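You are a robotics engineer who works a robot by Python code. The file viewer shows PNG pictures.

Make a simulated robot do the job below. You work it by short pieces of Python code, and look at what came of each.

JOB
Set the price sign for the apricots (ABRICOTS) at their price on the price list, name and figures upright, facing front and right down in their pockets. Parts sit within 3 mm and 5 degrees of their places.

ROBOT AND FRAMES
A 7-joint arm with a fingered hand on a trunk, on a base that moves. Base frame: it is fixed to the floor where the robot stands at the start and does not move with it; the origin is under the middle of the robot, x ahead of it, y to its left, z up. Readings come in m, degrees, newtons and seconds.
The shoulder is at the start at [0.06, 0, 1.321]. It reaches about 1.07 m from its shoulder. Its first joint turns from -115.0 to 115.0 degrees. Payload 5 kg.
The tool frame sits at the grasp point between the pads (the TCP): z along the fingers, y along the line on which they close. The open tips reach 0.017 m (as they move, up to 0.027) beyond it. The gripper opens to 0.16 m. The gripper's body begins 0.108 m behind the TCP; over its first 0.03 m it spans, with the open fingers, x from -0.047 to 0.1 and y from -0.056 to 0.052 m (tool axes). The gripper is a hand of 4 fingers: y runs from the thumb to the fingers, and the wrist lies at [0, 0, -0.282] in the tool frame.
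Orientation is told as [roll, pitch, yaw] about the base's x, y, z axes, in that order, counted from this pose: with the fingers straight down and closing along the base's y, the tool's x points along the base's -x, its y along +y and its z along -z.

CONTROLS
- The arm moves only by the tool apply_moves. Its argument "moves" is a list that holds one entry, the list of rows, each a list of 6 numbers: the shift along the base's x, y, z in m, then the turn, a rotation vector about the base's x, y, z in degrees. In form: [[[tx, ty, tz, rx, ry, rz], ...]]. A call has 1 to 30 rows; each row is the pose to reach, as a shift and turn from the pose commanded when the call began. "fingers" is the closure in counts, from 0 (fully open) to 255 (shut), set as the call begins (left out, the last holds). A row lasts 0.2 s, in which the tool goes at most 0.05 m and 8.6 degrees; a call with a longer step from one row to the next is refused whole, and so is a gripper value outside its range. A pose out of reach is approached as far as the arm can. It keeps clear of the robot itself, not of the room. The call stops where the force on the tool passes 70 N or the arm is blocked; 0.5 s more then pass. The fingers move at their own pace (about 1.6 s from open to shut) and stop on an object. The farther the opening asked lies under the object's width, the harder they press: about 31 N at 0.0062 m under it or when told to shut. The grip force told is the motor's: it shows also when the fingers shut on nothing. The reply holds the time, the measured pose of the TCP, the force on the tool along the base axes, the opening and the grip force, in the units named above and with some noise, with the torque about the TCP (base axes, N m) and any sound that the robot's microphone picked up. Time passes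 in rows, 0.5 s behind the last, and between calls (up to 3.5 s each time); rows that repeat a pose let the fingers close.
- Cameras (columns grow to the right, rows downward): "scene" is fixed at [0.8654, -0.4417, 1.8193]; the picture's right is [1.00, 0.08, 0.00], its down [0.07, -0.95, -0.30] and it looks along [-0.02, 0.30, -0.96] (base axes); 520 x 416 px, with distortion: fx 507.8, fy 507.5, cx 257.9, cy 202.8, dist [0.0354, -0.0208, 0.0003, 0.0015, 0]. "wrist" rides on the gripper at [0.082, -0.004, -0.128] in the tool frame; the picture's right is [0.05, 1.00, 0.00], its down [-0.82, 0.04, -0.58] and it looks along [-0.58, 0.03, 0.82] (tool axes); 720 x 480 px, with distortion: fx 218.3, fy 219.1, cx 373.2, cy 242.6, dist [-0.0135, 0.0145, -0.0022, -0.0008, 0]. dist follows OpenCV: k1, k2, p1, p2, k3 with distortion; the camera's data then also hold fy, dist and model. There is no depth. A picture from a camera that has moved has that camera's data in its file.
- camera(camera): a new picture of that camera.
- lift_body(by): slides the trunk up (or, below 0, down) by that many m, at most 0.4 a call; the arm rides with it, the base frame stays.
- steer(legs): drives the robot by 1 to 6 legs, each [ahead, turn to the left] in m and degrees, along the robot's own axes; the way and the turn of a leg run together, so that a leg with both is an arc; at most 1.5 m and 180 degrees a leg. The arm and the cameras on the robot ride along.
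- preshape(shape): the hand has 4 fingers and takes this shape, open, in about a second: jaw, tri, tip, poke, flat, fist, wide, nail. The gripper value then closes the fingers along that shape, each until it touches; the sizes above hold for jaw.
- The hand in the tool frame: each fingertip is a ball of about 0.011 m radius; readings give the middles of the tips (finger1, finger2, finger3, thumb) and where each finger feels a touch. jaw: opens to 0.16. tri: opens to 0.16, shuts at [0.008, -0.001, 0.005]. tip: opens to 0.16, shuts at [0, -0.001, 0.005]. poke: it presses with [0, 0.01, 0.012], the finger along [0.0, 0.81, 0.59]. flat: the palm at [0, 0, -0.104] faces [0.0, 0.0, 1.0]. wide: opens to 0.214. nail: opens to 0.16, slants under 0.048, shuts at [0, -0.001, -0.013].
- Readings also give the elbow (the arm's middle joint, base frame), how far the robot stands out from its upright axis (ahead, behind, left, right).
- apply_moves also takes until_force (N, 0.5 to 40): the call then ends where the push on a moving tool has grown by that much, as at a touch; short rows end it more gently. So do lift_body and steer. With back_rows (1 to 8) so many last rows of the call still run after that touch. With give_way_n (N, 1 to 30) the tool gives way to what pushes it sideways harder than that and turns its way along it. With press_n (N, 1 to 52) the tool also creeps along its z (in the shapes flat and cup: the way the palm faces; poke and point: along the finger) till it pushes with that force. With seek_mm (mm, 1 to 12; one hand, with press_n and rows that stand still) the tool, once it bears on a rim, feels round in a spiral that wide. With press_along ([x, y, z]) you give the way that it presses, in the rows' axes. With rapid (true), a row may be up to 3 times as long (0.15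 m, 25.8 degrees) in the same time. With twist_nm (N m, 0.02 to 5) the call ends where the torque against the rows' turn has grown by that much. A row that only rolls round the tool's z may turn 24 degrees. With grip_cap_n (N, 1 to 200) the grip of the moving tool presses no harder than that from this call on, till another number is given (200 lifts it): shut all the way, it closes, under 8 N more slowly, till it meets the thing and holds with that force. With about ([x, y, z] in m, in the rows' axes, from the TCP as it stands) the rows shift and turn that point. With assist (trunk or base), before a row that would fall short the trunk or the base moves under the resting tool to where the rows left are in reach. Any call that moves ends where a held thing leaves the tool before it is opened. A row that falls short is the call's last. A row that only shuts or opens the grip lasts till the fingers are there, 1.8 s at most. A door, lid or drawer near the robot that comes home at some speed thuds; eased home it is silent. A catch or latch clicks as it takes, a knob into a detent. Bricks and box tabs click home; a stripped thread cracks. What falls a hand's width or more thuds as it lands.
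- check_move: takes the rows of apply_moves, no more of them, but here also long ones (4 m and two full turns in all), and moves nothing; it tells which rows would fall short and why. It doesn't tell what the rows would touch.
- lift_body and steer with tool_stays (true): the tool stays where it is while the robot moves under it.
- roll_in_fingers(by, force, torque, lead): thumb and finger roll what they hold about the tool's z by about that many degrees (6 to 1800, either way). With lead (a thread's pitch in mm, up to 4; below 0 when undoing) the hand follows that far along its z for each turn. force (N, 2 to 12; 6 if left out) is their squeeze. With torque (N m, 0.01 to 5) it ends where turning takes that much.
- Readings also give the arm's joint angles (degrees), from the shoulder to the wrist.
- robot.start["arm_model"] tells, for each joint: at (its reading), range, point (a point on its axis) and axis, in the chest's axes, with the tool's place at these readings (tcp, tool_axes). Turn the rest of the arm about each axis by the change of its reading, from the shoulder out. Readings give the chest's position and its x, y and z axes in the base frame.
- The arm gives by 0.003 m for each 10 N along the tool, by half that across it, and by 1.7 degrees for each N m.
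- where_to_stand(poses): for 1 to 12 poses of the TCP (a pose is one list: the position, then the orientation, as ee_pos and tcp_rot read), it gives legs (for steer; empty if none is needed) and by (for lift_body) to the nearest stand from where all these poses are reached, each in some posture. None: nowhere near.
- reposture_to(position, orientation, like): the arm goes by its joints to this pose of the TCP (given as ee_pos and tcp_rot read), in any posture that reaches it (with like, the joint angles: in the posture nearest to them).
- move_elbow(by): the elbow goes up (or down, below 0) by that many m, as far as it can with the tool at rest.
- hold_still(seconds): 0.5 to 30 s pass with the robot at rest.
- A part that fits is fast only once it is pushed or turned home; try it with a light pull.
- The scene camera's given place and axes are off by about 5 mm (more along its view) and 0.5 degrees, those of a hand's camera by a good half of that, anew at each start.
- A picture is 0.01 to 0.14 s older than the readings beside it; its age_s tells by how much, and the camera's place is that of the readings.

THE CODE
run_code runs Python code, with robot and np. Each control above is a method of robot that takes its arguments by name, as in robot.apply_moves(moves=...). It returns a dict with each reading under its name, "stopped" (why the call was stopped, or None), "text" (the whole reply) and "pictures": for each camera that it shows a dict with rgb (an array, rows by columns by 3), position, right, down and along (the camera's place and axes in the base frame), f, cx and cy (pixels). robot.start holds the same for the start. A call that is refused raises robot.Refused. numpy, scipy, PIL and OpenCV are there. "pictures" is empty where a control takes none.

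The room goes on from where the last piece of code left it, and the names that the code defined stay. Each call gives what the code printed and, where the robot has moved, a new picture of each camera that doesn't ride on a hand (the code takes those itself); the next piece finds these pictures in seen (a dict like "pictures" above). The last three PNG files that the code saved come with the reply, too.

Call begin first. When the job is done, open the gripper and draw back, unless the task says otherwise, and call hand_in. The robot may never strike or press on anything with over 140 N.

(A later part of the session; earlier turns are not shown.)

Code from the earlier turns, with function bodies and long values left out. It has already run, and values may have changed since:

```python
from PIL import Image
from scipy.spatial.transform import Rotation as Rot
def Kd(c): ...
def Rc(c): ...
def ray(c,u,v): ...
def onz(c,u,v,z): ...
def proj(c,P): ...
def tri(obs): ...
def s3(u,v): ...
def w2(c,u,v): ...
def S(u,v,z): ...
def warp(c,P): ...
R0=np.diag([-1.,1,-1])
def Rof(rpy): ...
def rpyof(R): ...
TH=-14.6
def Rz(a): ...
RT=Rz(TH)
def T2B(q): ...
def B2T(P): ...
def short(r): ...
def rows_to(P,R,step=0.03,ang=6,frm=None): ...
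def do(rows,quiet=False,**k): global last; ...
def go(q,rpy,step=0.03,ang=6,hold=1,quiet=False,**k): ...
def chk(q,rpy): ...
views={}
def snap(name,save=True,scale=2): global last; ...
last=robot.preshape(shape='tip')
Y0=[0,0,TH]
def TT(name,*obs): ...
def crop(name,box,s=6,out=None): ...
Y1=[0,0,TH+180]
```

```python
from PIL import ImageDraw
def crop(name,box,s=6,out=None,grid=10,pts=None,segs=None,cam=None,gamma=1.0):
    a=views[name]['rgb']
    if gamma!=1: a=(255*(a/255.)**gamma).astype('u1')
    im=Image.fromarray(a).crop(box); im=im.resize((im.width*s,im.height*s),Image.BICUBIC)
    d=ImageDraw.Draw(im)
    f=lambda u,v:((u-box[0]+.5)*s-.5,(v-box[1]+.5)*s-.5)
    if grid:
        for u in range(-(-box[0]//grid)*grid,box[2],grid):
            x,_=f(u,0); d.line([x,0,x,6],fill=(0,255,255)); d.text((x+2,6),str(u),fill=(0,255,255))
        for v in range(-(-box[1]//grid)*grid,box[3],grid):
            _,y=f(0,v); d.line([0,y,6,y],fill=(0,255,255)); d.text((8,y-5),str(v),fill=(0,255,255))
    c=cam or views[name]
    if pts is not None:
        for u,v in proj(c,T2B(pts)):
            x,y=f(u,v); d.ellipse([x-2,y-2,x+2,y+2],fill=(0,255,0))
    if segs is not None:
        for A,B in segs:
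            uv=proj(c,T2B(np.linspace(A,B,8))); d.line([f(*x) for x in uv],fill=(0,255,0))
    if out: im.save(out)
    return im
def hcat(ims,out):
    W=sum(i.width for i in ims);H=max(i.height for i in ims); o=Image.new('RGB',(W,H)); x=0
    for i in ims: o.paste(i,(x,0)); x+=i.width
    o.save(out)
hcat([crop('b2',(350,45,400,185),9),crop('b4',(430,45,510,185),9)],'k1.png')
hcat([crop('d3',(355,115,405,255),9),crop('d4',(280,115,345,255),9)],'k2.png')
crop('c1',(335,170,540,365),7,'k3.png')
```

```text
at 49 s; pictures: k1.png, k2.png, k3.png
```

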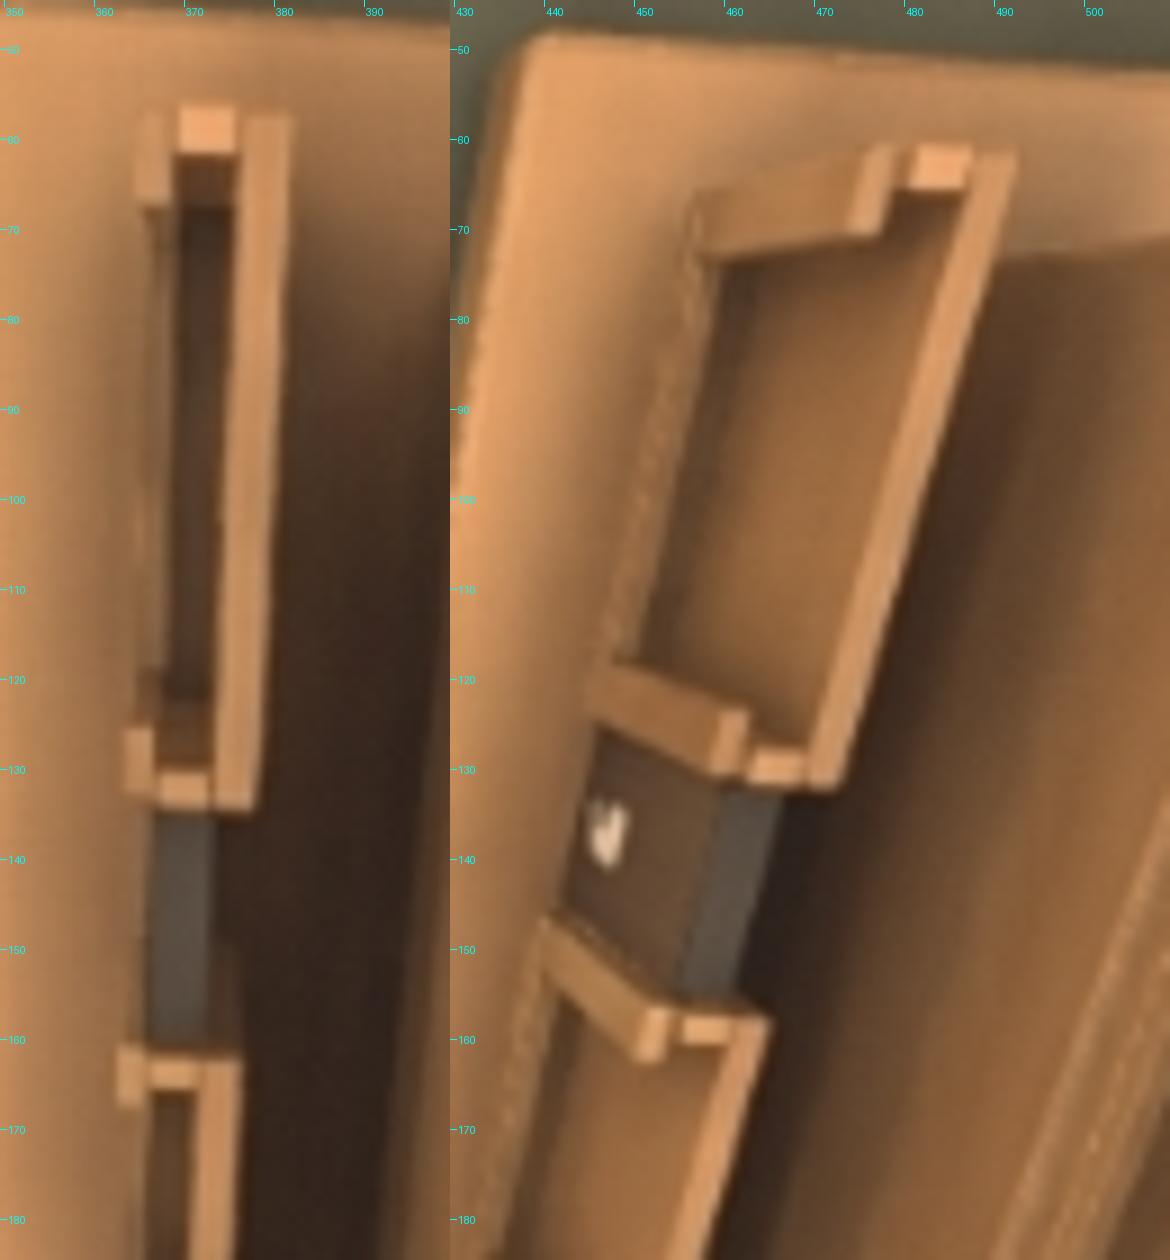

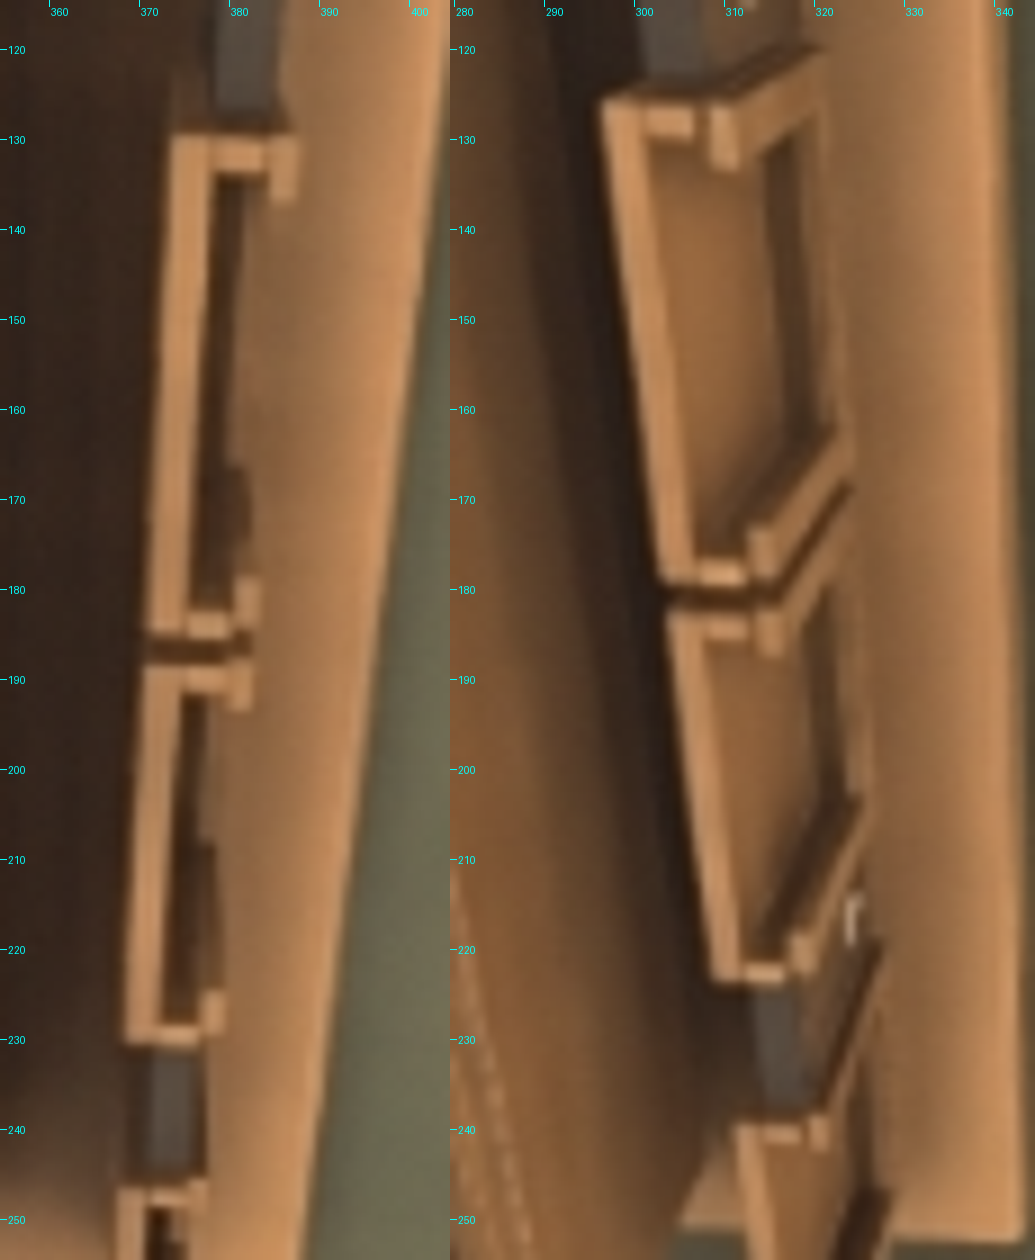

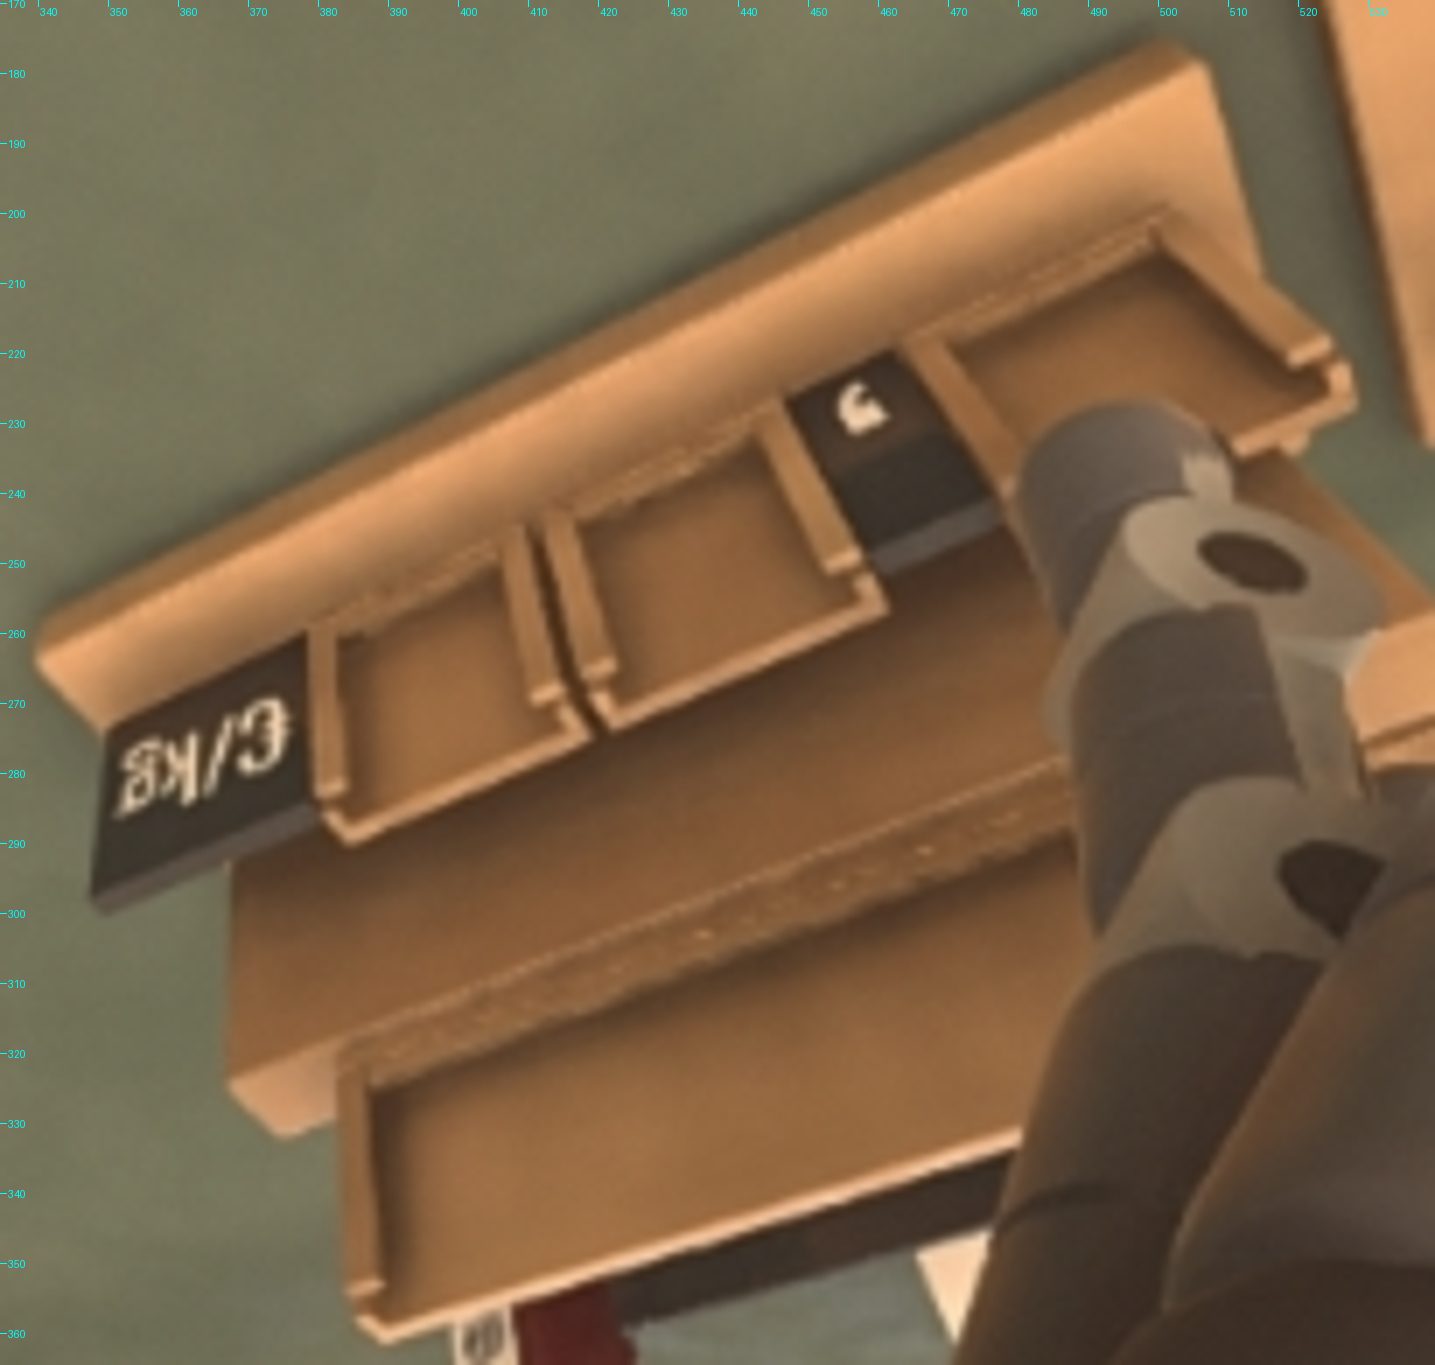

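```python
from scipy.optimize import least_squares
def h2(n,u,v): return (n,(u+.5)/2-.5,(v+.5)/2-.5)
OBS={
'P1L':[('b2',372.56,59.0),('b4',484.0,63.2),h2('a3',770,50),h2('b1',745,311)],
'P1R':[('b2',370.0,132.2),('b4',465.7,129.8),('d3',373.4,247.7),('d4',316.4,240.6)],
'P2L':[('b2',368.7,164.0),('b4',458.0,158.9),('d3',374.6,229.6),('d4',314.4,222.7)],
'P2R':[('d3',377.2,189.9),('d4',310.3,184.3),h2('b2',736,422),h2('b4',894,405)],
'P3L':[('d3',377.6,183.9),('d4',309.8,178.1),h2('b2',735,431),h2('b4',891,414)],
'P3R':[('d3',380.9,131.9),('d4',304.0,128.0),h2('b2',733,503),h2('b4',873,485)],
'NbL':[h2('a1',855,663),h2('a2',835,486),h2('a3',878,111),h2('b1',864,436),h2('b2',905,225),h2('b4',1178,223),h2('d3',668,612)],
'NbR':[h2('a1',826,750),h2('a2',804,641),h2('a3',817,462),h2('b1',803,695),h2('b2',818,629),h2('b4',977,596),h2('d3',624,216),h2('d4',394,207),('c1',389.8,361.2)],
'rackFR':[h2('a1',712,511),h2('a2',651,320),h2('b1',560,186),h2('b4',735,21),h2('c1',1019,210),h2('c2',716,398),h2('d1',917,201),h2('d3',854,534),h2('d4',770,522)],
'rackBR':[h2('a2',874,331),h2('b1',913,210),h2('b2',947,37),h2('b4',1122,45),h2('c1',1078,467),h2('d1',590,178),h2('d3',639,527)],
'abrR':[h2('a2',1012,427),h2('a3',1135,115),h2('b1',1147,357),h2('b2',1253,187),h2('c2',839,694),h2('d4',343,511)],
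'abrL':[h2('a1',1061,469),h2('a2',1133,170),h2('d1',397,408)],
'cerL':[h2('a3',1106,191),h2('b1',1119,419),h2('b2',1201,284),h2('b4',1366,275),h2('c2',809,707),h2('d4',315,469)],
'cerR':[h2('a1',933,701),h2('a2',942,595),h2('a3',994,437),h2('d3',238,126),h2('d4',56,108),h2('c2',679,746)],
'stepBL':[h2('a1',855,604),h2('a2',838,420),h2('a3',877,57),h2('b1',863,329),h2('b2',895,131),h2('b4',1125,138)],
'nameFR':[h2('a1',895,664),h2('a2',895,564),h2('a3',927,423),h2('b1',925,572),h2('b2',948,517),h2('d3',410,89),h2('d4',273,82)],
}
def corr(c,he,dp=None):
    R=Rc(c); P=np.array(c['position'],float)
    c2=dict(c); R2=R@Rot.from_rotvec(he[3:6],degrees=True).as_matrix(); P2=P+R@he[:3]/1000
    if dp is not None:
        R2=Rot.from_rotvec(dp[3:6],degrees=True).as_matrix()@R2; P2=P2+dp[:3]/1000
    c2.update(position=P2,right=R2[:,0],down=R2[:,1],along=R2[:,2]); return c2
def BA(OBS,sp=0.5,sr=0.1):
    vn=sorted({o[0] for v in OBS.values() for o in v}); pn=list(OBS)
    X0=np.array([tri([(views[n],u,v) for n,u,v in OBS[k]])[0] for k in pn])
    def unpack(x): return x[:6],x[6:6+6*len(vn)].reshape(-1,6),x[6+6*len(vn):].reshape(-1,3)/1000
    byv={n:[(i,u,v) for i,k in enumerate(pn) for m,u,v in OBS[k] if m==n] for n in vn}
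    def f(x):
        he,dp,X=unpack(x); res=[]
        for j,n in enumerate(vn):
            a=np.array(byv[n]); res.append(((proj(corr(views[n],he,dp[j]),X[a[:,0].astype(int)])-a[:,1:])/0.4).ravel())
        res.append(he/np.array([3,3,3,.3,.3,.3])); res.append((dp/np.array([sp]*3+[sr]*3)).ravel())
        return np.concatenate(res)
    s=least_squares(f,np.r_[np.zeros(6+6*len(vn)),X0.ravel()*1000],loss='soft_l1',f_scale=1.5)
    he,dp,X=unpack(s.x); C=np.linalg.inv(s.jac.T@s.jac)
    print('he',he,'+-',np.sqrt(np.diag(C))[:6])
    cams={n:corr(views[n],he,dp[j]) for j,n in enumerate(vn)}
    for j,n in enumerate(vn): print(n,np.round(dp[j],2))
    for i,k in enumerate(pn): print(k,B2T(X[i]),' '.join('%s:%.1f'%(n,np.linalg.norm(proj(cams[n],X[i])[0]-[u,v])) for n,u,v in OBS[k]))
    return he,cams,{k:B2T(X[i]) for i,k in enumerate(pn)}
HE,CAMS,PTS=BA(OBS)
for n,c in views.items():
    Rt=Rof(c['rpy']); print(n,(c['position']-c['ee'])@Rt, c['along']@Rt, c['age_s'])
```

```text
he [-1.2488 -4.4603 -3.0948  0.1364  0.1817  0.0251] +- [0.3734 2.5063 3.4846 0.0787 0.0875 0.1031]
a1 [-0.1  -0.02  0.29  0.03 -0.02  0.01]
a2 [-0.33  0.09  0.04  0.01 -0.02  0.03]
a3 [-0.07 -0.42  0.42 -0.1  -0.07  0.09]
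b1 [-0.21  0.14 -0.73  0.07  0.16 -0.08]
b2 [ 0.5  -0.09 -0.58  0.06  0.05 -0.08]
b4 [ 0.16  0.35 -0.58 -0.03  0.04 -0.07]
c1 [-0.15 -0.13 -0.23 -0.07  0.02  0.01]
c2 [ 0.26  0.07  0.32  0.05 -0.22  0.03]
d1 [ 0.66 -0.37  0.25 -0.05 -0.08 -0.04]
d3 [0.13 0.48 0.57 0.01 0.02 0.  ]
d4 [-1.03 -0.09 -0.   -0.02  0.09  0.1 ]
P1L [0.368  0.134  0.8695] b2:0.3 b4:1.0 a3:0.4 b1:2.9
P1R [0.4114 0.1342 0.8672] b2:0.2 b4:0.3 d3:0.3 d4:0.5
P2L [0.4354 0.1341 0.8674] b2:0.4 b4:0.3 d3:0.4 d4:0.4
P2R [0.4791 0.1345 0.8667] d3:0.2 d4:0.2 b2:0.3 b4:0.3
P3L [0.4847 0.1345 0.8656] d3:0.1 d4:0.1 b2:0.5 b4:0.3
P3R [0.5288 0.1345 0.8664] d3:0.3 d4:0.2 b2:0.4 b4:0.6
NbL [0.3914 0.1737 0.9332] a1:0.7 a2:0.4 a3:0.5 b1:0.1 b2:0.6 b4:0.0 d3:3.5
NbR [0.5474 0.1745 0.9325] a1:0.4 a2:0.3 a3:0.6 b1:0.3 b2:0.2 b4:0.4 d3:0.2 d4:0.2 c1:0.1
rackFR [0.3339 0.0453 0.8067] a1:0.7 a2:0.4 b1:0.5 b4:0.1 c1:0.1 c2:0.3 d1:0.2 d3:0.4 d4:0.4
rackBR [0.3342 0.2144 0.8073] a2:0.6 b1:0.2 b2:0.7 b4:0.2 c1:0.2 d1:0.3 d3:0.6
abrR [0.3804 0.3128 0.8692] a2:1.4 a3:1.0 b1:0.8 b2:0.4 c2:0.2 d4:0.7
abrL [0.2313 0.3124 0.8691] a1:0.0 a2:0.4 d1:0.3
cerL [0.4104 0.3158 0.8699] a3:0.2 b1:0.5 b2:0.2 b4:0.4 c2:0.7 d4:1.5
cerR [0.5591 0.3166 0.8691] a1:0.6 a2:0.4 a3:1.1 d3:0.2 d4:0.3 c2:0.6
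stepBL [0.3702 0.1794 0.8875] a1:0.2 a2:0.3 a3:0.2 b1:0.3 b2:0.2 b4:0.3
nameFR [0.579  0.2915 0.8081] a1:0.3 a2:0.4 a3:0.8 b1:0.7 b2:0.5 d3:0.7 d4:0.4
tipopen [ 0.0799 -0.0046 -0.1282] [-0.5749  0.032   0.8175] 0.034
tip200 [ 0.08   -0.0045 -0.1282] [-0.5749  0.032   0.8175] 0.036
a1 [ 0.0799 -0.0044 -0.1267] [-0.5774  0.0285  0.816 ] 0.022
a2 [ 0.0804 -0.0037 -0.1273] [-0.5785  0.03    0.8151] 0.033
a3 [ 0.0814 -0.0037 -0.1276] [-0.5772  0.0303  0.8161] 0.045
b3 [ 0.0809 -0.0033 -0.1273] [-0.5777  0.0305  0.8157] 0.041
b2 [ 0.0815 -0.0039 -0.1263] [-0.5774  0.0297  0.8159] 0.038
b1 [ 0.0792 -0.0045 -0.1272] [-0.5788  0.0303  0.815 ] 0.034
b4 [ 0.0798 -0.0045 -0.1277] [-0.5763  0.03    0.8167] 0.03
c1 [ 0.08   -0.0045 -0.1264] [-0.5763  0.0287  0.8168] 0.038
c2 [ 0.081  -0.0055 -0.1277] [-0.5766  0.0316  0.8163] 0.049
d1 [ 0.0808 -0.0051 -0.1278] [-0.5779  0.0298  0.8156] 0.028
d2 [ 0.0829 -0.0037 -0.1285] [-0.5774  0.0295  0.816 ] 0.023
d3 [ 0.082  -0.0033 -0.1254] [-0.5755  0.0282  0.8173] 0.019
d4 [ 0.084  -0.0049 -0.127 ] [-0.5771  0.0299  0.8162] 0.049
at 49 s; pictures: none, as the robot has not moved
```

```python
go([0.40,0.07,0.98],Y1,fingers=255,hold=6); print(last['fingertips'])
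E=[];C=[]
for i in range(6):
    h=robot.hold_still(seconds=0.5); c=robot.camera(camera='wrist'); 
    print(B2T(h['ee_pos']),h['tcp_rot'],B2T(c['pictures']['wrist']['position']),c['pictures']['wrist']['along'],h['joint angles'],h['width'])
print(c.keys())
w=snap('shut',save=False); print(last['text'])
def toolcam(he=None):
    c=dict(views['shut']); c.update(position=np.array([0.082,-0.004,-0.128]))
    Rs=np.mean([Rof(v['rpy']).T@Rc(v) for v in views.values()],0)
    c.update(right=Rs[:,0],down=Rs[:,1],along=Rs[:,2]); return corr(c,HE if he is None else he)
def balls(name,tips,box,s,out=None,he=None):
    im=crop(name,box,s); d=ImageDraw.Draw(im); c=toolcam(he)
    for t in tips:
        t=np.array(t); v=t-c['position']; v/=np.linalg.norm(v); a=np.cross(v,[0,1,0]);a/=np.linalg.norm(a);b=np.cross(v,a)
        uv=proj(c,[t+0.011*(np.cos(x)*a+np.sin(x)*b) for x in np.linspace(0,6.283,40)])
        d.line([((u-box[0]+.5)*s-.5,(v-box[1]+.5)*s-.5) for u,v in uv],fill=(0,255,0))
    if out: im.save(out)
    return im
balls('shut',[[0,0.011,0.006],[0,-0.013,0.004]],(240,190,510,340),5,'k1.png')
balls('tip200',[[0,0.0268,0.006],[0,-0.029,0.004]],(240,190,510,340),5,'k2.png')
```

```text
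t 50.9 T [0.3955 0.0675 0.9792] rot [-0.3, 0.0, 165.3] F [-0.3, 0.4, 1.1] M [0.02, -0.01, 0.04] w 0.1042 g 0.2 stop None
[[0.0301, 0.125, -0.0154], [0.0003, 0.0583, 0.0058], [-0.0299, 0.1251, -0.0151], [-0.0004, -0.07, 0.0046]]
[0.3954 0.0674 0.9792] [-0.3, 0.0, 165.3] [0.4785 0.0721 1.1061] [-0.5654  0.1213 -0.8158] [-7.6, 44.7, -15.8, 84.6, -2.4, 61.7, 62.3] 0.0871
[0.3954 0.0674 0.9792] [-0.3, 0.0, 165.3] [0.4785 0.0721 1.1061] [-0.5654  0.1213 -0.8158] [-7.6, 44.7, -15.8, 84.6, -2.4, 61.7, 62.3] 0.0677
[0.3954 0.0674 0.9792] [-0.3, 0.0, 165.3] [0.4785 0.0721 1.1061] [-0.5654  0.1213 -0.8158] [-7.6, 44.7, -15.8, 84.6, -2.4, 61.7, 62.3] 0.0483
[0.3954 0.0674 0.9792] [-0.3, 0.0, 165.3] [0.4785 0.0721 1.1061] [-0.5654  0.1213 -0.8158] [-7.6, 44.7, -15.8, 84.6, -2.4, 61.7, 62.3] 0.0282
[0.3954 0.0674 0.9792] [-0.3, 0.0, 165.3] [0.4785 0.0721 1.1061] [-0.5654  0.1213 -0.8158] [-7.6, 44.7, -15.8, 84.6, -2.4, 61.7, 62.3] 0.0076
[0.3954 0.0674 0.9792] [-0.3, 0.0, 165.3] [0.4785 0.0721 1.1061] [-0.5654  0.1212 -0.8158] [-7.6, 44.7, -15.8, 84.6, -2.4, 61.7, 62.3] 0.0
dict_keys(['stopped', 'text', 'taken', 'pictures'])
clock: 55.5
ee_pos: [0.976, -0.2613, 0.9792]
tcp_rot: [-0.3, 0.0, 165.3]
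force: [0.5, 0.4, 1.1]
mean force: [0.25, -0.1, 0.01]
ft_torque: [-0.01, 0.01, 0.0]
width: 0.0
gripper_force: 31.3
shape: tip
fingertips: [[0.0295, 0.1238, -0.013], [-0.0001, 0.0058, 0.0054], [-0.0298, 0.1224, -0.0123], [-0.0002, -0.0108, 0.0045]]
joint angles: [-7.6, 44.7, -15.8, 84.6, -2.4, 61.7, 62.3]
elbow: [0.6686, -0.1288, 1.4679]
trunk travel left (down, up): [-0.83, 0.16]
robot x, y, heading: [0.3154, -0.0749, -13.0]
stands out: [0.795, 0.302, 0.345, 0.345]
chest position: [0.3155, -0.0711, 1.2195]
chest axes: [[0.9738, -0.2273, -0.0001], [0.2273, 0.9738, -0.0001], [0.0001, 0.0, 1.0]]
at 55 s; pictures: scene, k1.png, k2.png
```

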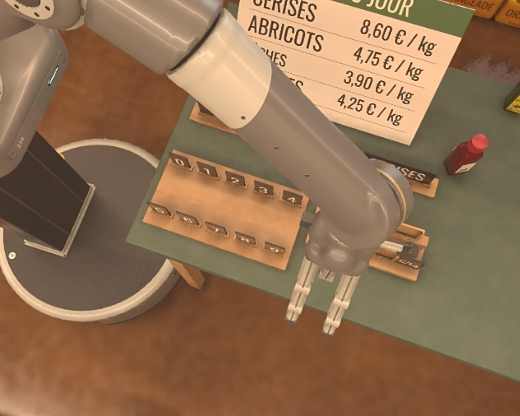

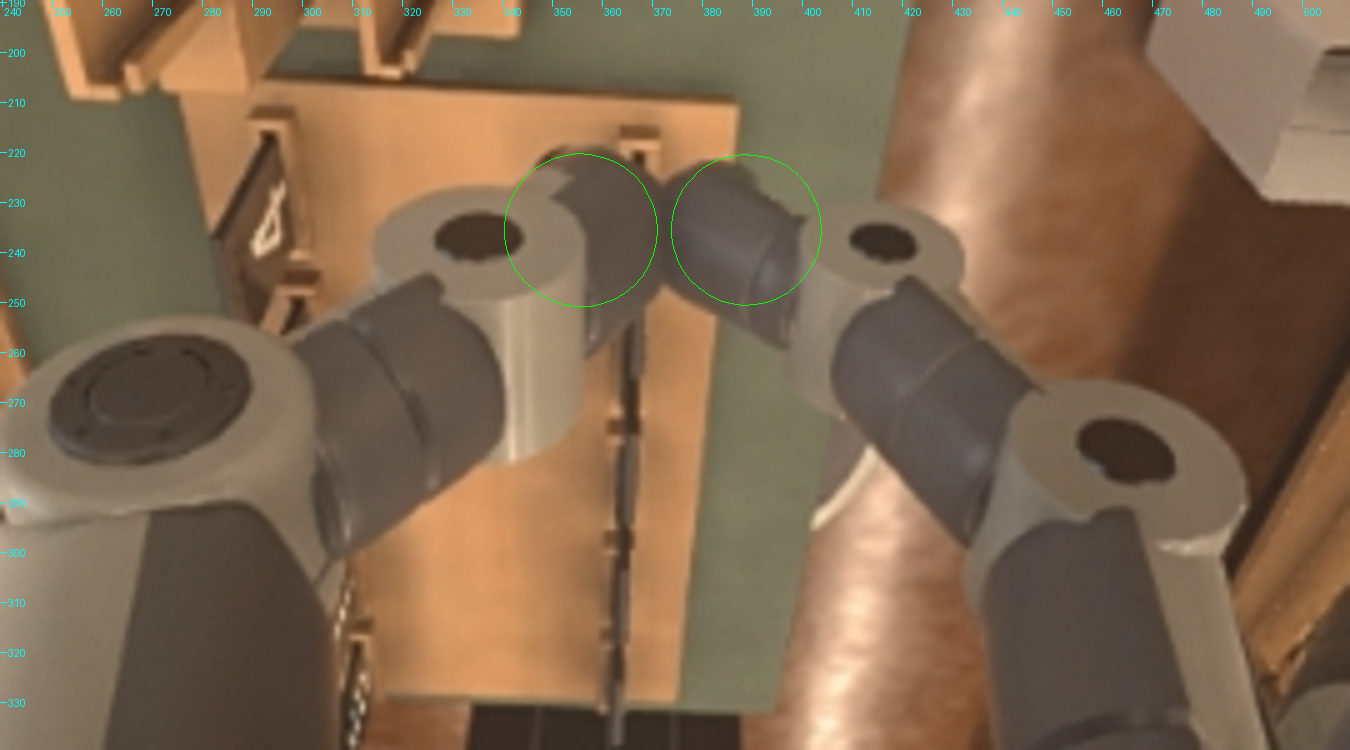

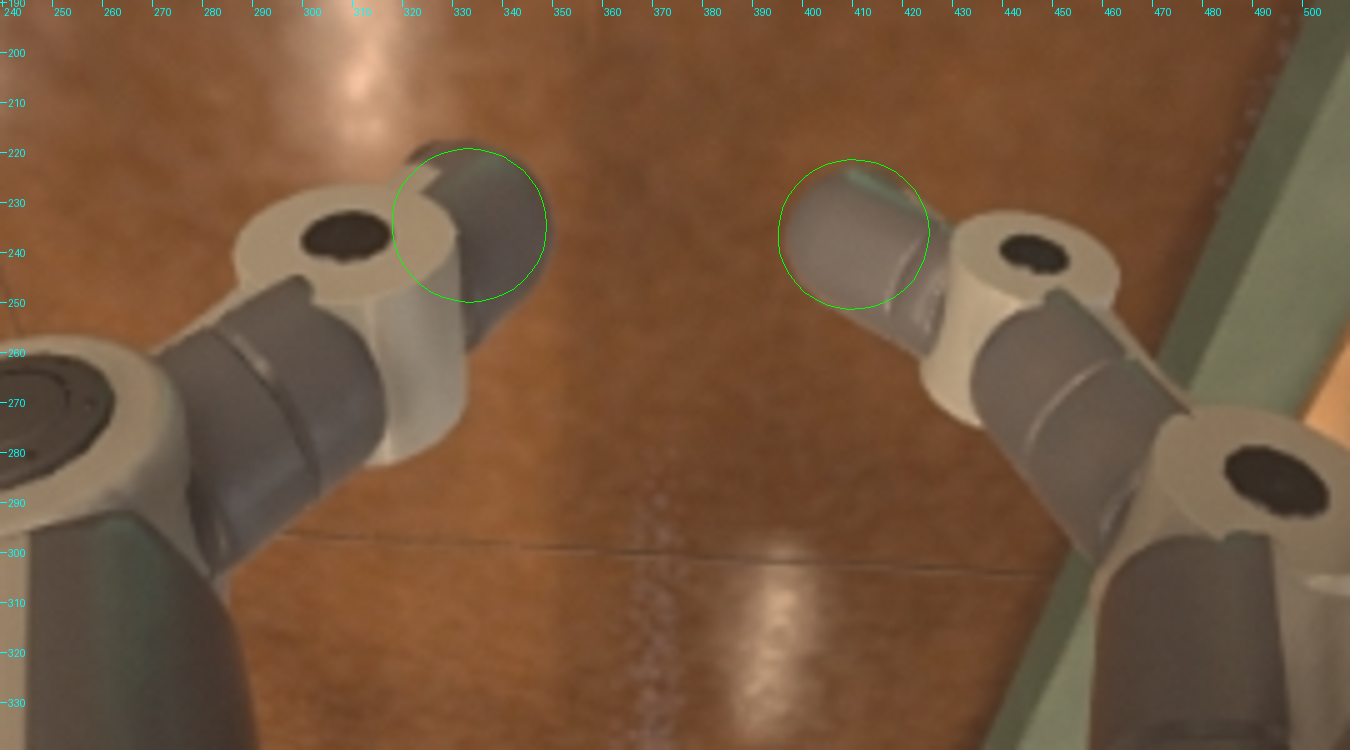

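```python
TC=toolcam()
def onplane(c,u,v,nrm,d0):
    o,d=ray(c,u,v); nrm=np.array(nrm,float); return o+d*(d0-o@nrm)/(d@nrm)
for n,(u,v) in dict(thDIP=(335.3,237),thPIP=(269.5,268.5),fDIP=(416,238),fPIP=(464.5,279.5)).items():
    print(n,[onplane(TC,u,v,[1,0,0],x) for x in (0.011,0.014,0.017)])
def TP(name,*obs):
    X,res=tri([(CAMS.get(n) or corr(views[n],HE),u,v) for n,u,v in obs]); print(name,B2T(X),[list(map(float,x)) for x in res]); return B2T(X)
TP('step front top L',h2('b1',815,327),h2('b2',833,129),h2('b4',1069,136),h2('a3',833,55))
TP('step front top R',h2('d3',693,132),h2('d4',497,126),('c1',366.8,324.5),h2('b4',911,561))
TP('step front bottom R',h2('d3',710,150),h2('d4',567,143))
TP('base FL top',('b4',438.5,48.3),('c1',506.5,178.5),h2('b2',691,90),h2('d1',803,138))
TP('base FR top',('c1',339.6,263.8),h2('d3',824,109),h2('b2',697,520),h2('d4',677,110))
TP('lip P1L top',('b2',366.3,62),('b4',476,65.5),('c1',521.5,219.5))
TP('back P1L top',('b2',379.3,57.3),('b4',490.3,61.3),('c1',527.5,226.3))
TP('t4 top R',h2('d1',628,224),h2('b1',893,172),h2('c2',838,590),h2('a2',852,338))
TP('t4 top L',h2('d1',638,324),h2('b1',926,3),h2('c2',893,569))
TP('t9 top R',h2('d1',897,244),h2('b1',563,148),h2('c1',1170,273),h2('c2',757,476))
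TP('t9 top L',h2('d1',877,339),h2('c1',1314,196),h2('c2',820,444))
TP('t7 top R',h2('c2',978,363),h2('d1',845,474))
TP('t7 top L',h2('c2',1064,316),h2('d1',833,537))
```

```text
thDIP [array([ 0.011 , -0.0247, -0.0151]), array([ 0.014 , -0.0239, -0.0195]), array([ 0.017 , -0.0232, -0.0239])]
thPIP [array([ 0.011 , -0.0534, -0.0458]), array([ 0.014 , -0.0515, -0.049 ]), array([ 0.017 , -0.0496, -0.0522])]
fDIP [array([ 0.011 ,  0.0263, -0.0123]), array([ 0.014 ,  0.0251, -0.0168]), array([ 0.017 ,  0.0238, -0.0214])]
fPIP [array([ 0.011 ,  0.0453, -0.0485]), array([ 0.014 ,  0.0433, -0.0516]), array([ 0.017 ,  0.0413, -0.0548])]
step front top L [0.3705 0.1607 0.8872] [[-0.3, 0.1], [0.2, -0.3], [-0.2, 0.1], [0.2, -0.1]]
step front top R [0.5685 0.1607 0.8884] [[-0.5, -1.0], [-0.2, 0.9], [0.3, 0.1], [-0.7, 0.0]]
step front bottom R [0.5672 0.1593 0.8233] [[-0.0, -1.1], [0.2, 1.1]]
base FL top [0.3555 0.1103 0.816 ] [[0.3, 0.5], [0.3, -0.4], [-1.0, -0.1], [-0.8, -0.2]]
base FR top [0.5832 0.1095 0.8156] [[-0.1, -0.0], [0.6, 0.5], [0.4, -0.0], [-0.2, -0.3]]
lip P1L top [0.3693 0.1299 0.8642] [[0.0, 0.2], [0.1, 0.5], [0.4, -0.3]]
back P1L top [0.3667 0.1386 0.867 ] [[0.1, 0.3], [0.0, 0.6], [0.5, -0.4]]
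t4 top R [0.3213 0.1825 0.8741] [[0.3, -0.1], [0.0, -0.0], [0.3, -0.2], [0.1, 0.4]]
t4 top L [0.2827 0.182  0.8753] [[0.0, -0.1], [0.6, -1.3], [-0.3, -0.0]]
t9 top R [0.3207 0.0724 0.8751] [[0.4, -0.5], [1.2, -0.7], [0.8, -1.1], [-0.4, 0.3]]
t9 top L [0.2818 0.0725 0.8746] [[-0.5, -0.3], [1.7, -0.9], [-0.4, -0.1]]
t7 top R [0.2007 0.0728 0.8719] [[-3.9, -0.0], [-1.2, 2.7]]
t7 top L [0.16   0.0719 0.8755] [[0.5, 0.0], [0.1, -0.3]]
at 55 s; pictures: none, as the robot has not moved
```

```python
do([[0]*6],fingers=200,quiet=True)
go([0.25,0.07,0.99],[0,0,TH-90],ang=8)
go([0.16,0.07,0.99],Y0,ang=8)
Rs=np.mean([Rof(v['rpy']).T@Rc(v) for v in views.values()],0); U,_,Vt=np.linalg.svd(Rs); Rs=U@Vt
CP=np.array([0.082,-0.004,-0.128])
def tcp_of(c):
    Rt=Rc(c)@Rs.T; return np.array(c['position'])-Rt@CP,Rt
w=snap('e0',save=False)
P,R=tcp_of(w); CMD=[P.copy(),R.copy()]
print(B2T(P),rpyof(R),B2T(w['ee']),w['rpy'])
def Rtab(lean=0,pitch=0,yaw=0):
    # lean: hand's top toward the front (-n); pitch: hand's top toward the robot (-e)
    return RT@Rz(yaw)@Rot.from_euler('y',-pitch,degrees=True).as_matrix()@Rot.from_euler('x',lean,degrees=True).as_matrix()@R0
def mv(q,R=None,step=0.03,ang=6,hold=1,quiet=False,**k):
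    R=CMD[1] if R is None else R
    rows=rows_to(T2B(q),R,step,ang,frm=CMD); assert len(rows)<=30,len(rows)
    rows=rows+[rows[-1]]*min(hold,30-len(rows))
    r=do(rows,quiet=quiet,**k)
    if r['stopped']: CMD[0]=np.array(r['ee_pos']); CMD[1]=Rof(r['tcp_rot'])
    else: CMD[0]=T2B(q); CMD[1]=R.copy()
    return r
def look(name,save=False):
    w=snap(name,save=save); P,R=tcp_of(w)
    print(name,'cmd',B2T(CMD[0]),'cam-cmd mm',np.round((B2T(P)-B2T(CMD[0]))*1000,1),'ee-cmd',np.round((B2T(w['ee'])-B2T(CMD[0]))*1000,1),'rot',np.round(Rot.from_matrix(R@CMD[1].T).as_rotvec(degrees=True)@RT,2),'F',last.get('mean force'),'w',last['width'],'g',last['gripper_force'])
    CAMS[name]=corr(w,HE); return w
mv([0.12,0.072,0.94],Rtab(0)); look('e1',True)
mv([0.058,0.072,0.93],Rtab(4)); look('e2',True); print(last['text'])
```

```text
t 59.7 T [0.2529 0.0735 0.9888] rot [0.4, -0.3, -104.4] F [0.6, -0.4, 0.5] M [0.01, 0.03, -0.02] w 0.0354 g 0.2 stop None
t 62.4 T [0.1594 0.069  0.9901] rot [-0.1, 0.1, -14.6] F [-0.2, 0.1, 0.0] M [0.01, 0.01, 0.02] w 0.0354 g 0.0 stop None
[0.1633 0.0686 0.9891] [ -0.0188   0.2691 -14.8869] [0.1599 0.0688 0.9901] [ -0.1   0.2 -14.9]
t 63.8 T [0.1151 0.0734 0.9407] rot [0.0, 0.2, -14.5] F [-0.3, 0.1, 0.6] M [-0.03, -0.03, -0.02] w 0.0354 g 0.0 stop None
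e1 cmd [0.12  0.072 0.94 ] cam-cmd mm [-3.6  0.5  0.2] ee-cmd [-4.9  1.3  1. ] rot [-0.1   0.25  0.15] F [0.08, 0.15, 0.26] w 0.0354 g 0.1
t 65.4 T [0.063  0.072  0.9302] rot [3.3, 0.2, -14.3] F [0.5, 0.3, -0.8] M [0.02, 0.01, 0.0] w 0.0354 g 0.1 stop None
e2 cmd [0.058 0.072 0.93 ] cam-cmd mm [ 6.4 -0.3  1. ] ee-cmd [ 4.8 -0.   0.3] rot [-0.55  0.09  0.2 ] F [0.18, 0.2, -0.12] w 0.0354 g 0.0
clock: 65.9
ee_pos: [0.6553, -0.1731, 0.9303]
tcp_rot: [3.3, 0.2, -14.3]
force: [-0.7, 0.2, -0.2]
mean force: [0.18, 0.2, -0.12]
ft_torque: [-0.01, 0.0, -0.05]
width: 0.0354
gripper_force: 0.0
shape: tip
fingertips: [[0.0303, 0.124, -0.015], [0.0001, 0.0282, 0.0053], [-0.0298, 0.1224, -0.0123], [0.0005, -0.0297, 0.0034]]
joint angles: [31.8, 18.7, 25.5, 146.8, -20.5, 20.0, -86.4]
elbow: [0.4982, -0.1867, 1.5762]
trunk travel left (down, up): [-0.83, 0.16]
robot x, y, heading: [0.3154, -0.0749, -13.0]
stands out: [0.41, 0.302, 0.345, 0.345]
chest position: [0.314, -0.0731, 1.2203]
chest axes: [[0.9738, -0.2273, 0.0], [0.2273, 0.9738, 0.0], [0.0, 0.0, 1.0]]
at 66 s; pictures: scene, e1.png, e2.png
```

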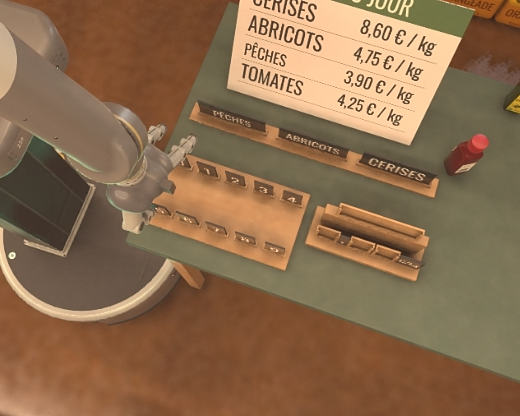

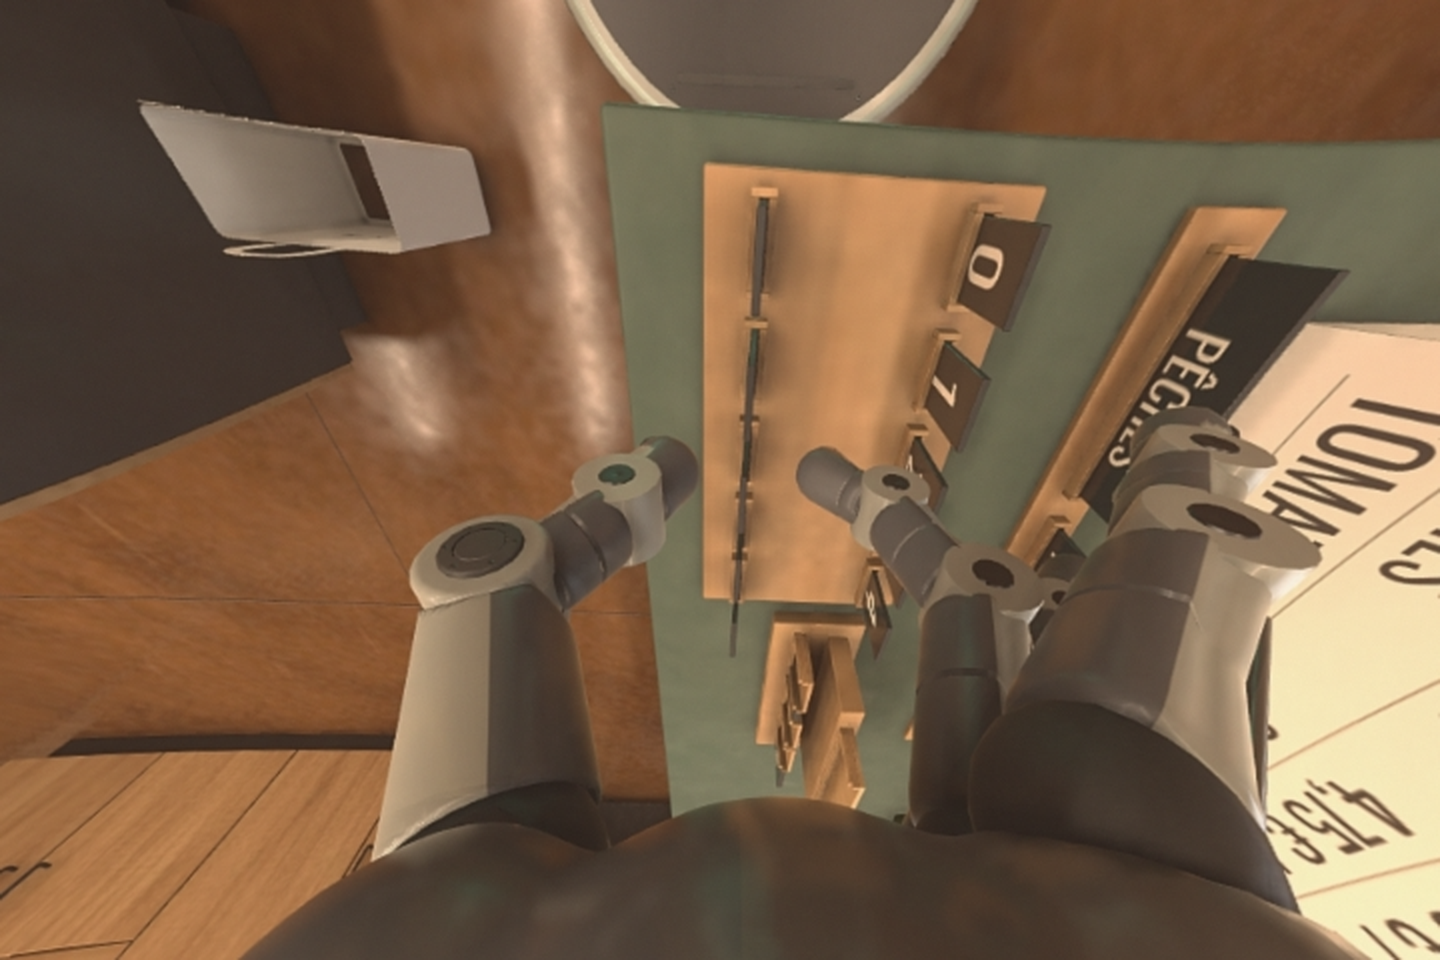

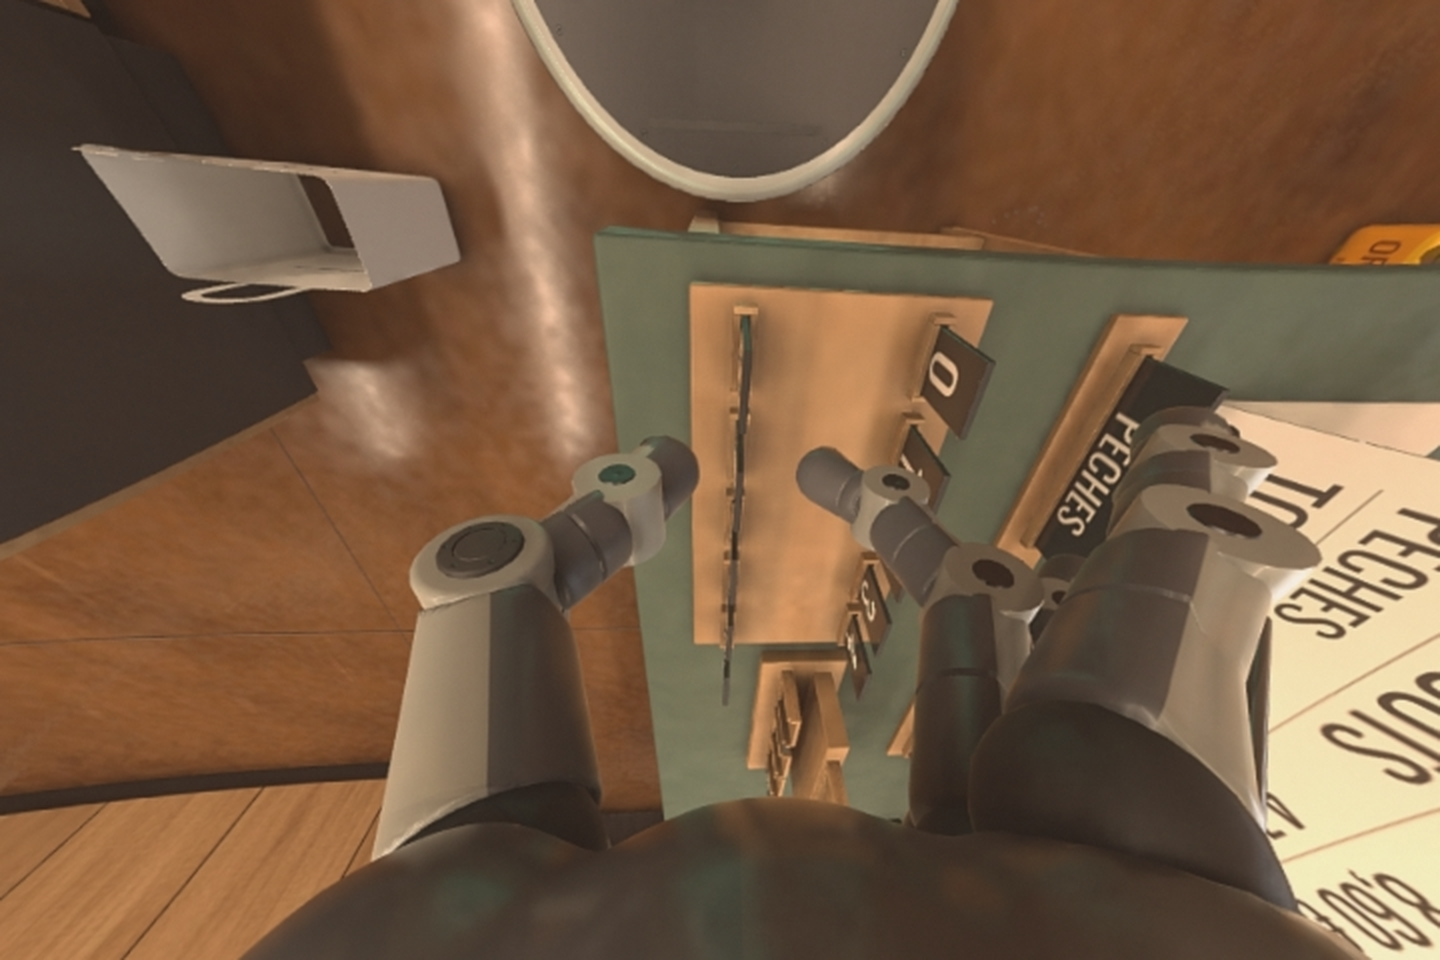

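```python
last=robot.lift_body(by=0.09,tool_stays=True); short(last); print(last['joint angles'])
w=snap('e3',save=False); P,R=tcp_of(w); CMD=[(P+w['ee'])/2,R]
print(B2T(P),B2T(w['ee']))
mv([0.058,0.072,0.905],Rtab(4)); look('e4'); print(last['joint angles'])
hcat([crop('e1',(360,85,400,175),10,gamma=.7),crop('e2',(350,145,390,235),10,gamma=.7),crop('e4',(350,155,390,245),10,gamma=.7)],'k1.png')
```

```text
t 67.8 T [0.0631 0.0718 0.9298] rot [3.3, 0.2, -14.4] F [0.4, -0.8, 0.3] M [-0.02, 0.01, 0.02] w 0.0354 g 0.2 stop None
[14.9, 35.0, 7.6, 144.3, -32.3, 2.0, -66.1]
[0.0645 0.0717 0.9308] [0.063 0.072 0.93 ]
t 69.6 T [0.0578 0.072  0.9053] rot [3.9, 0.3, -14.8] F [-0.3, 0.3, 0.3] M [-0.01, 0.0, 0.01] w 0.0354 g 0.1 stop None
e4 cmd [0.058 0.072 0.905] cam-cmd mm [ 1.5 -0.5 -0.2] ee-cmd [-0.3 -0.   0.4] rot [-0.14  0.26 -0.23] F [0.3, -0.18, 0.07] w 0.0354 g 0.1
[11.3, 39.8, 3.4, 143.7, -30.9, -3.6, -64.3]
at 70 s; pictures: scene, k1.png
```

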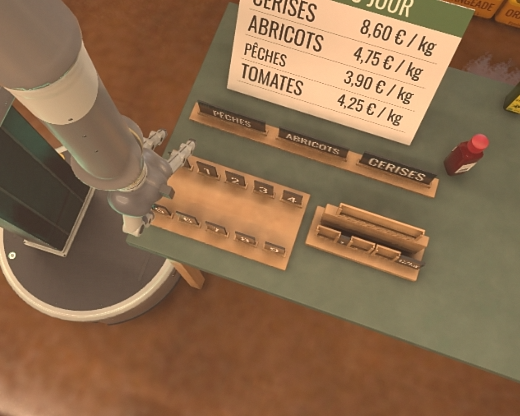

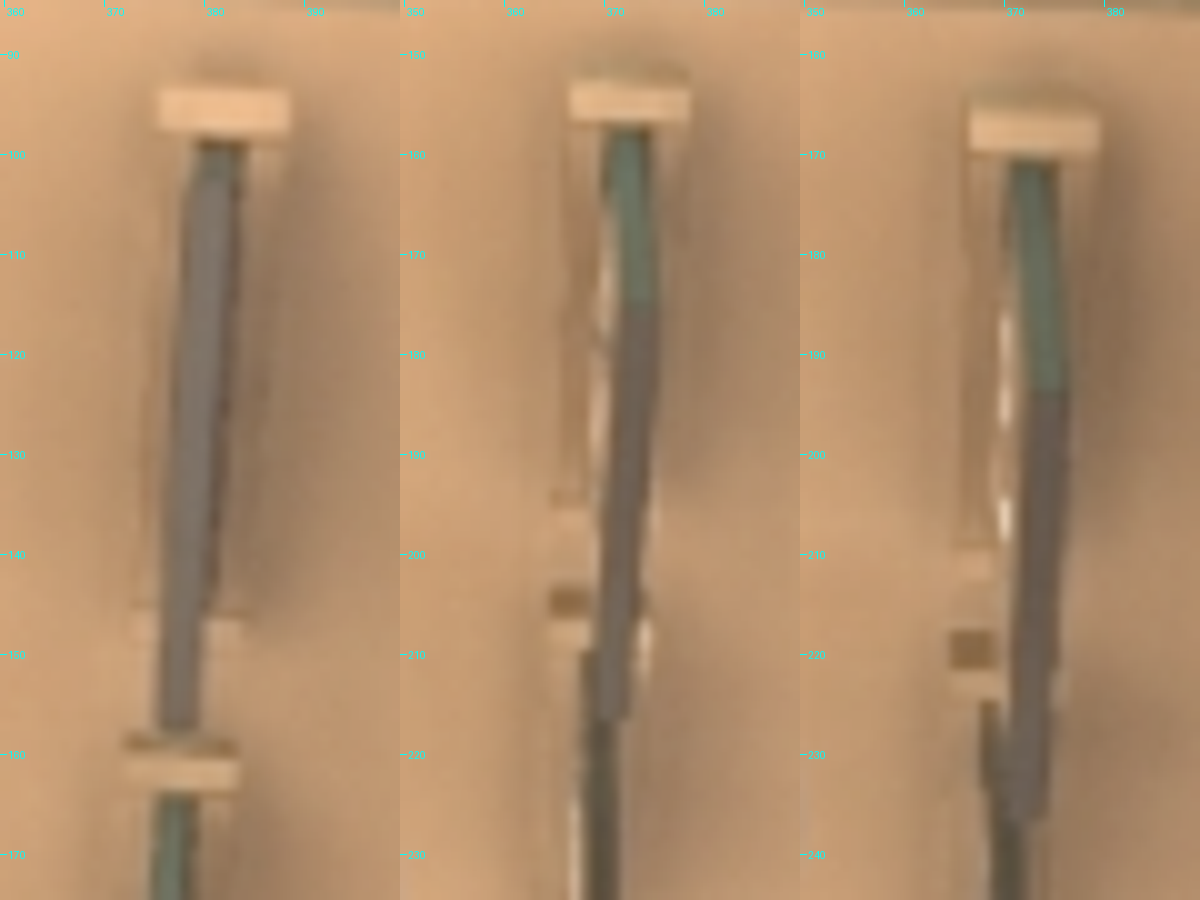

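```python
A=TP('t5 top L',('e1',381.0,102.3),('e2',374.0,175.0),('e4',374.5,193.3))
B=TP('t5 top R',('e1',377.3,157.7),('e2',371.0,216.5),('e4',372.0,236.8),h2('c2',1307,191))
for n,uv in [('e1',[(381,102.3),(377.3,157.7)]),('e2',[(374,175),(371,216.5)]),('e4',[(374.5,193.3),(372,236.8)])]:
    print(n,[B2T(onz(CAMS[n],u,v,0.875)) for u,v in uv])
for n,uv in [('e1',[(375.3,95.5),(388.6,96)]),('e2',[(366.6,154.6),(378.5,155)]),('e4',[(366.5,167.7),(379.6,168.1)])]:
    print(n,[B2T(onz(CAMS[n],u,v,0.817)) for u,v in uv])
TP('holder end',('e1',382,95.7),('e2',372.5,154.8),('e4',373,167.9),h2('a1',768,113))
```

```text
t5 top L [0.037  0.0735 0.8751] [[-0.1, -0.1], [-0.5, 0.3], [0.6, -0.3]]
t5 top R [0.077  0.0733 0.8742] [[-0.2, 0.2], [-0.1, 0.3], [0.4, -0.4], [0.2, -0.1]]
e1 [array([0.037 , 0.0736, 0.875 ]), array([0.0766, 0.0734, 0.875 ])]
e2 [array([0.0367, 0.0738, 0.875 ]), array([0.0763, 0.0733, 0.875 ])]
e4 [array([0.0372, 0.073 , 0.875 ]), array([0.0769, 0.0729, 0.875 ])]
e1 [array([0.0341, 0.0697, 0.817 ]), array([0.0338, 0.0824, 0.817 ])]
e2 [array([0.0343, 0.0697, 0.817 ]), array([0.0341, 0.0823, 0.817 ])]
e4 [array([0.035 , 0.0694, 0.817 ]), array([0.035 , 0.0823, 0.817 ])]
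holder end [0.0347 0.0759 0.8163] [[-0.3, 1.0], [-0.1, 0.3], [0.1, -0.6], [0.3, -0.7]]
at 70 s; pictures: none, as the robot has not moved
```

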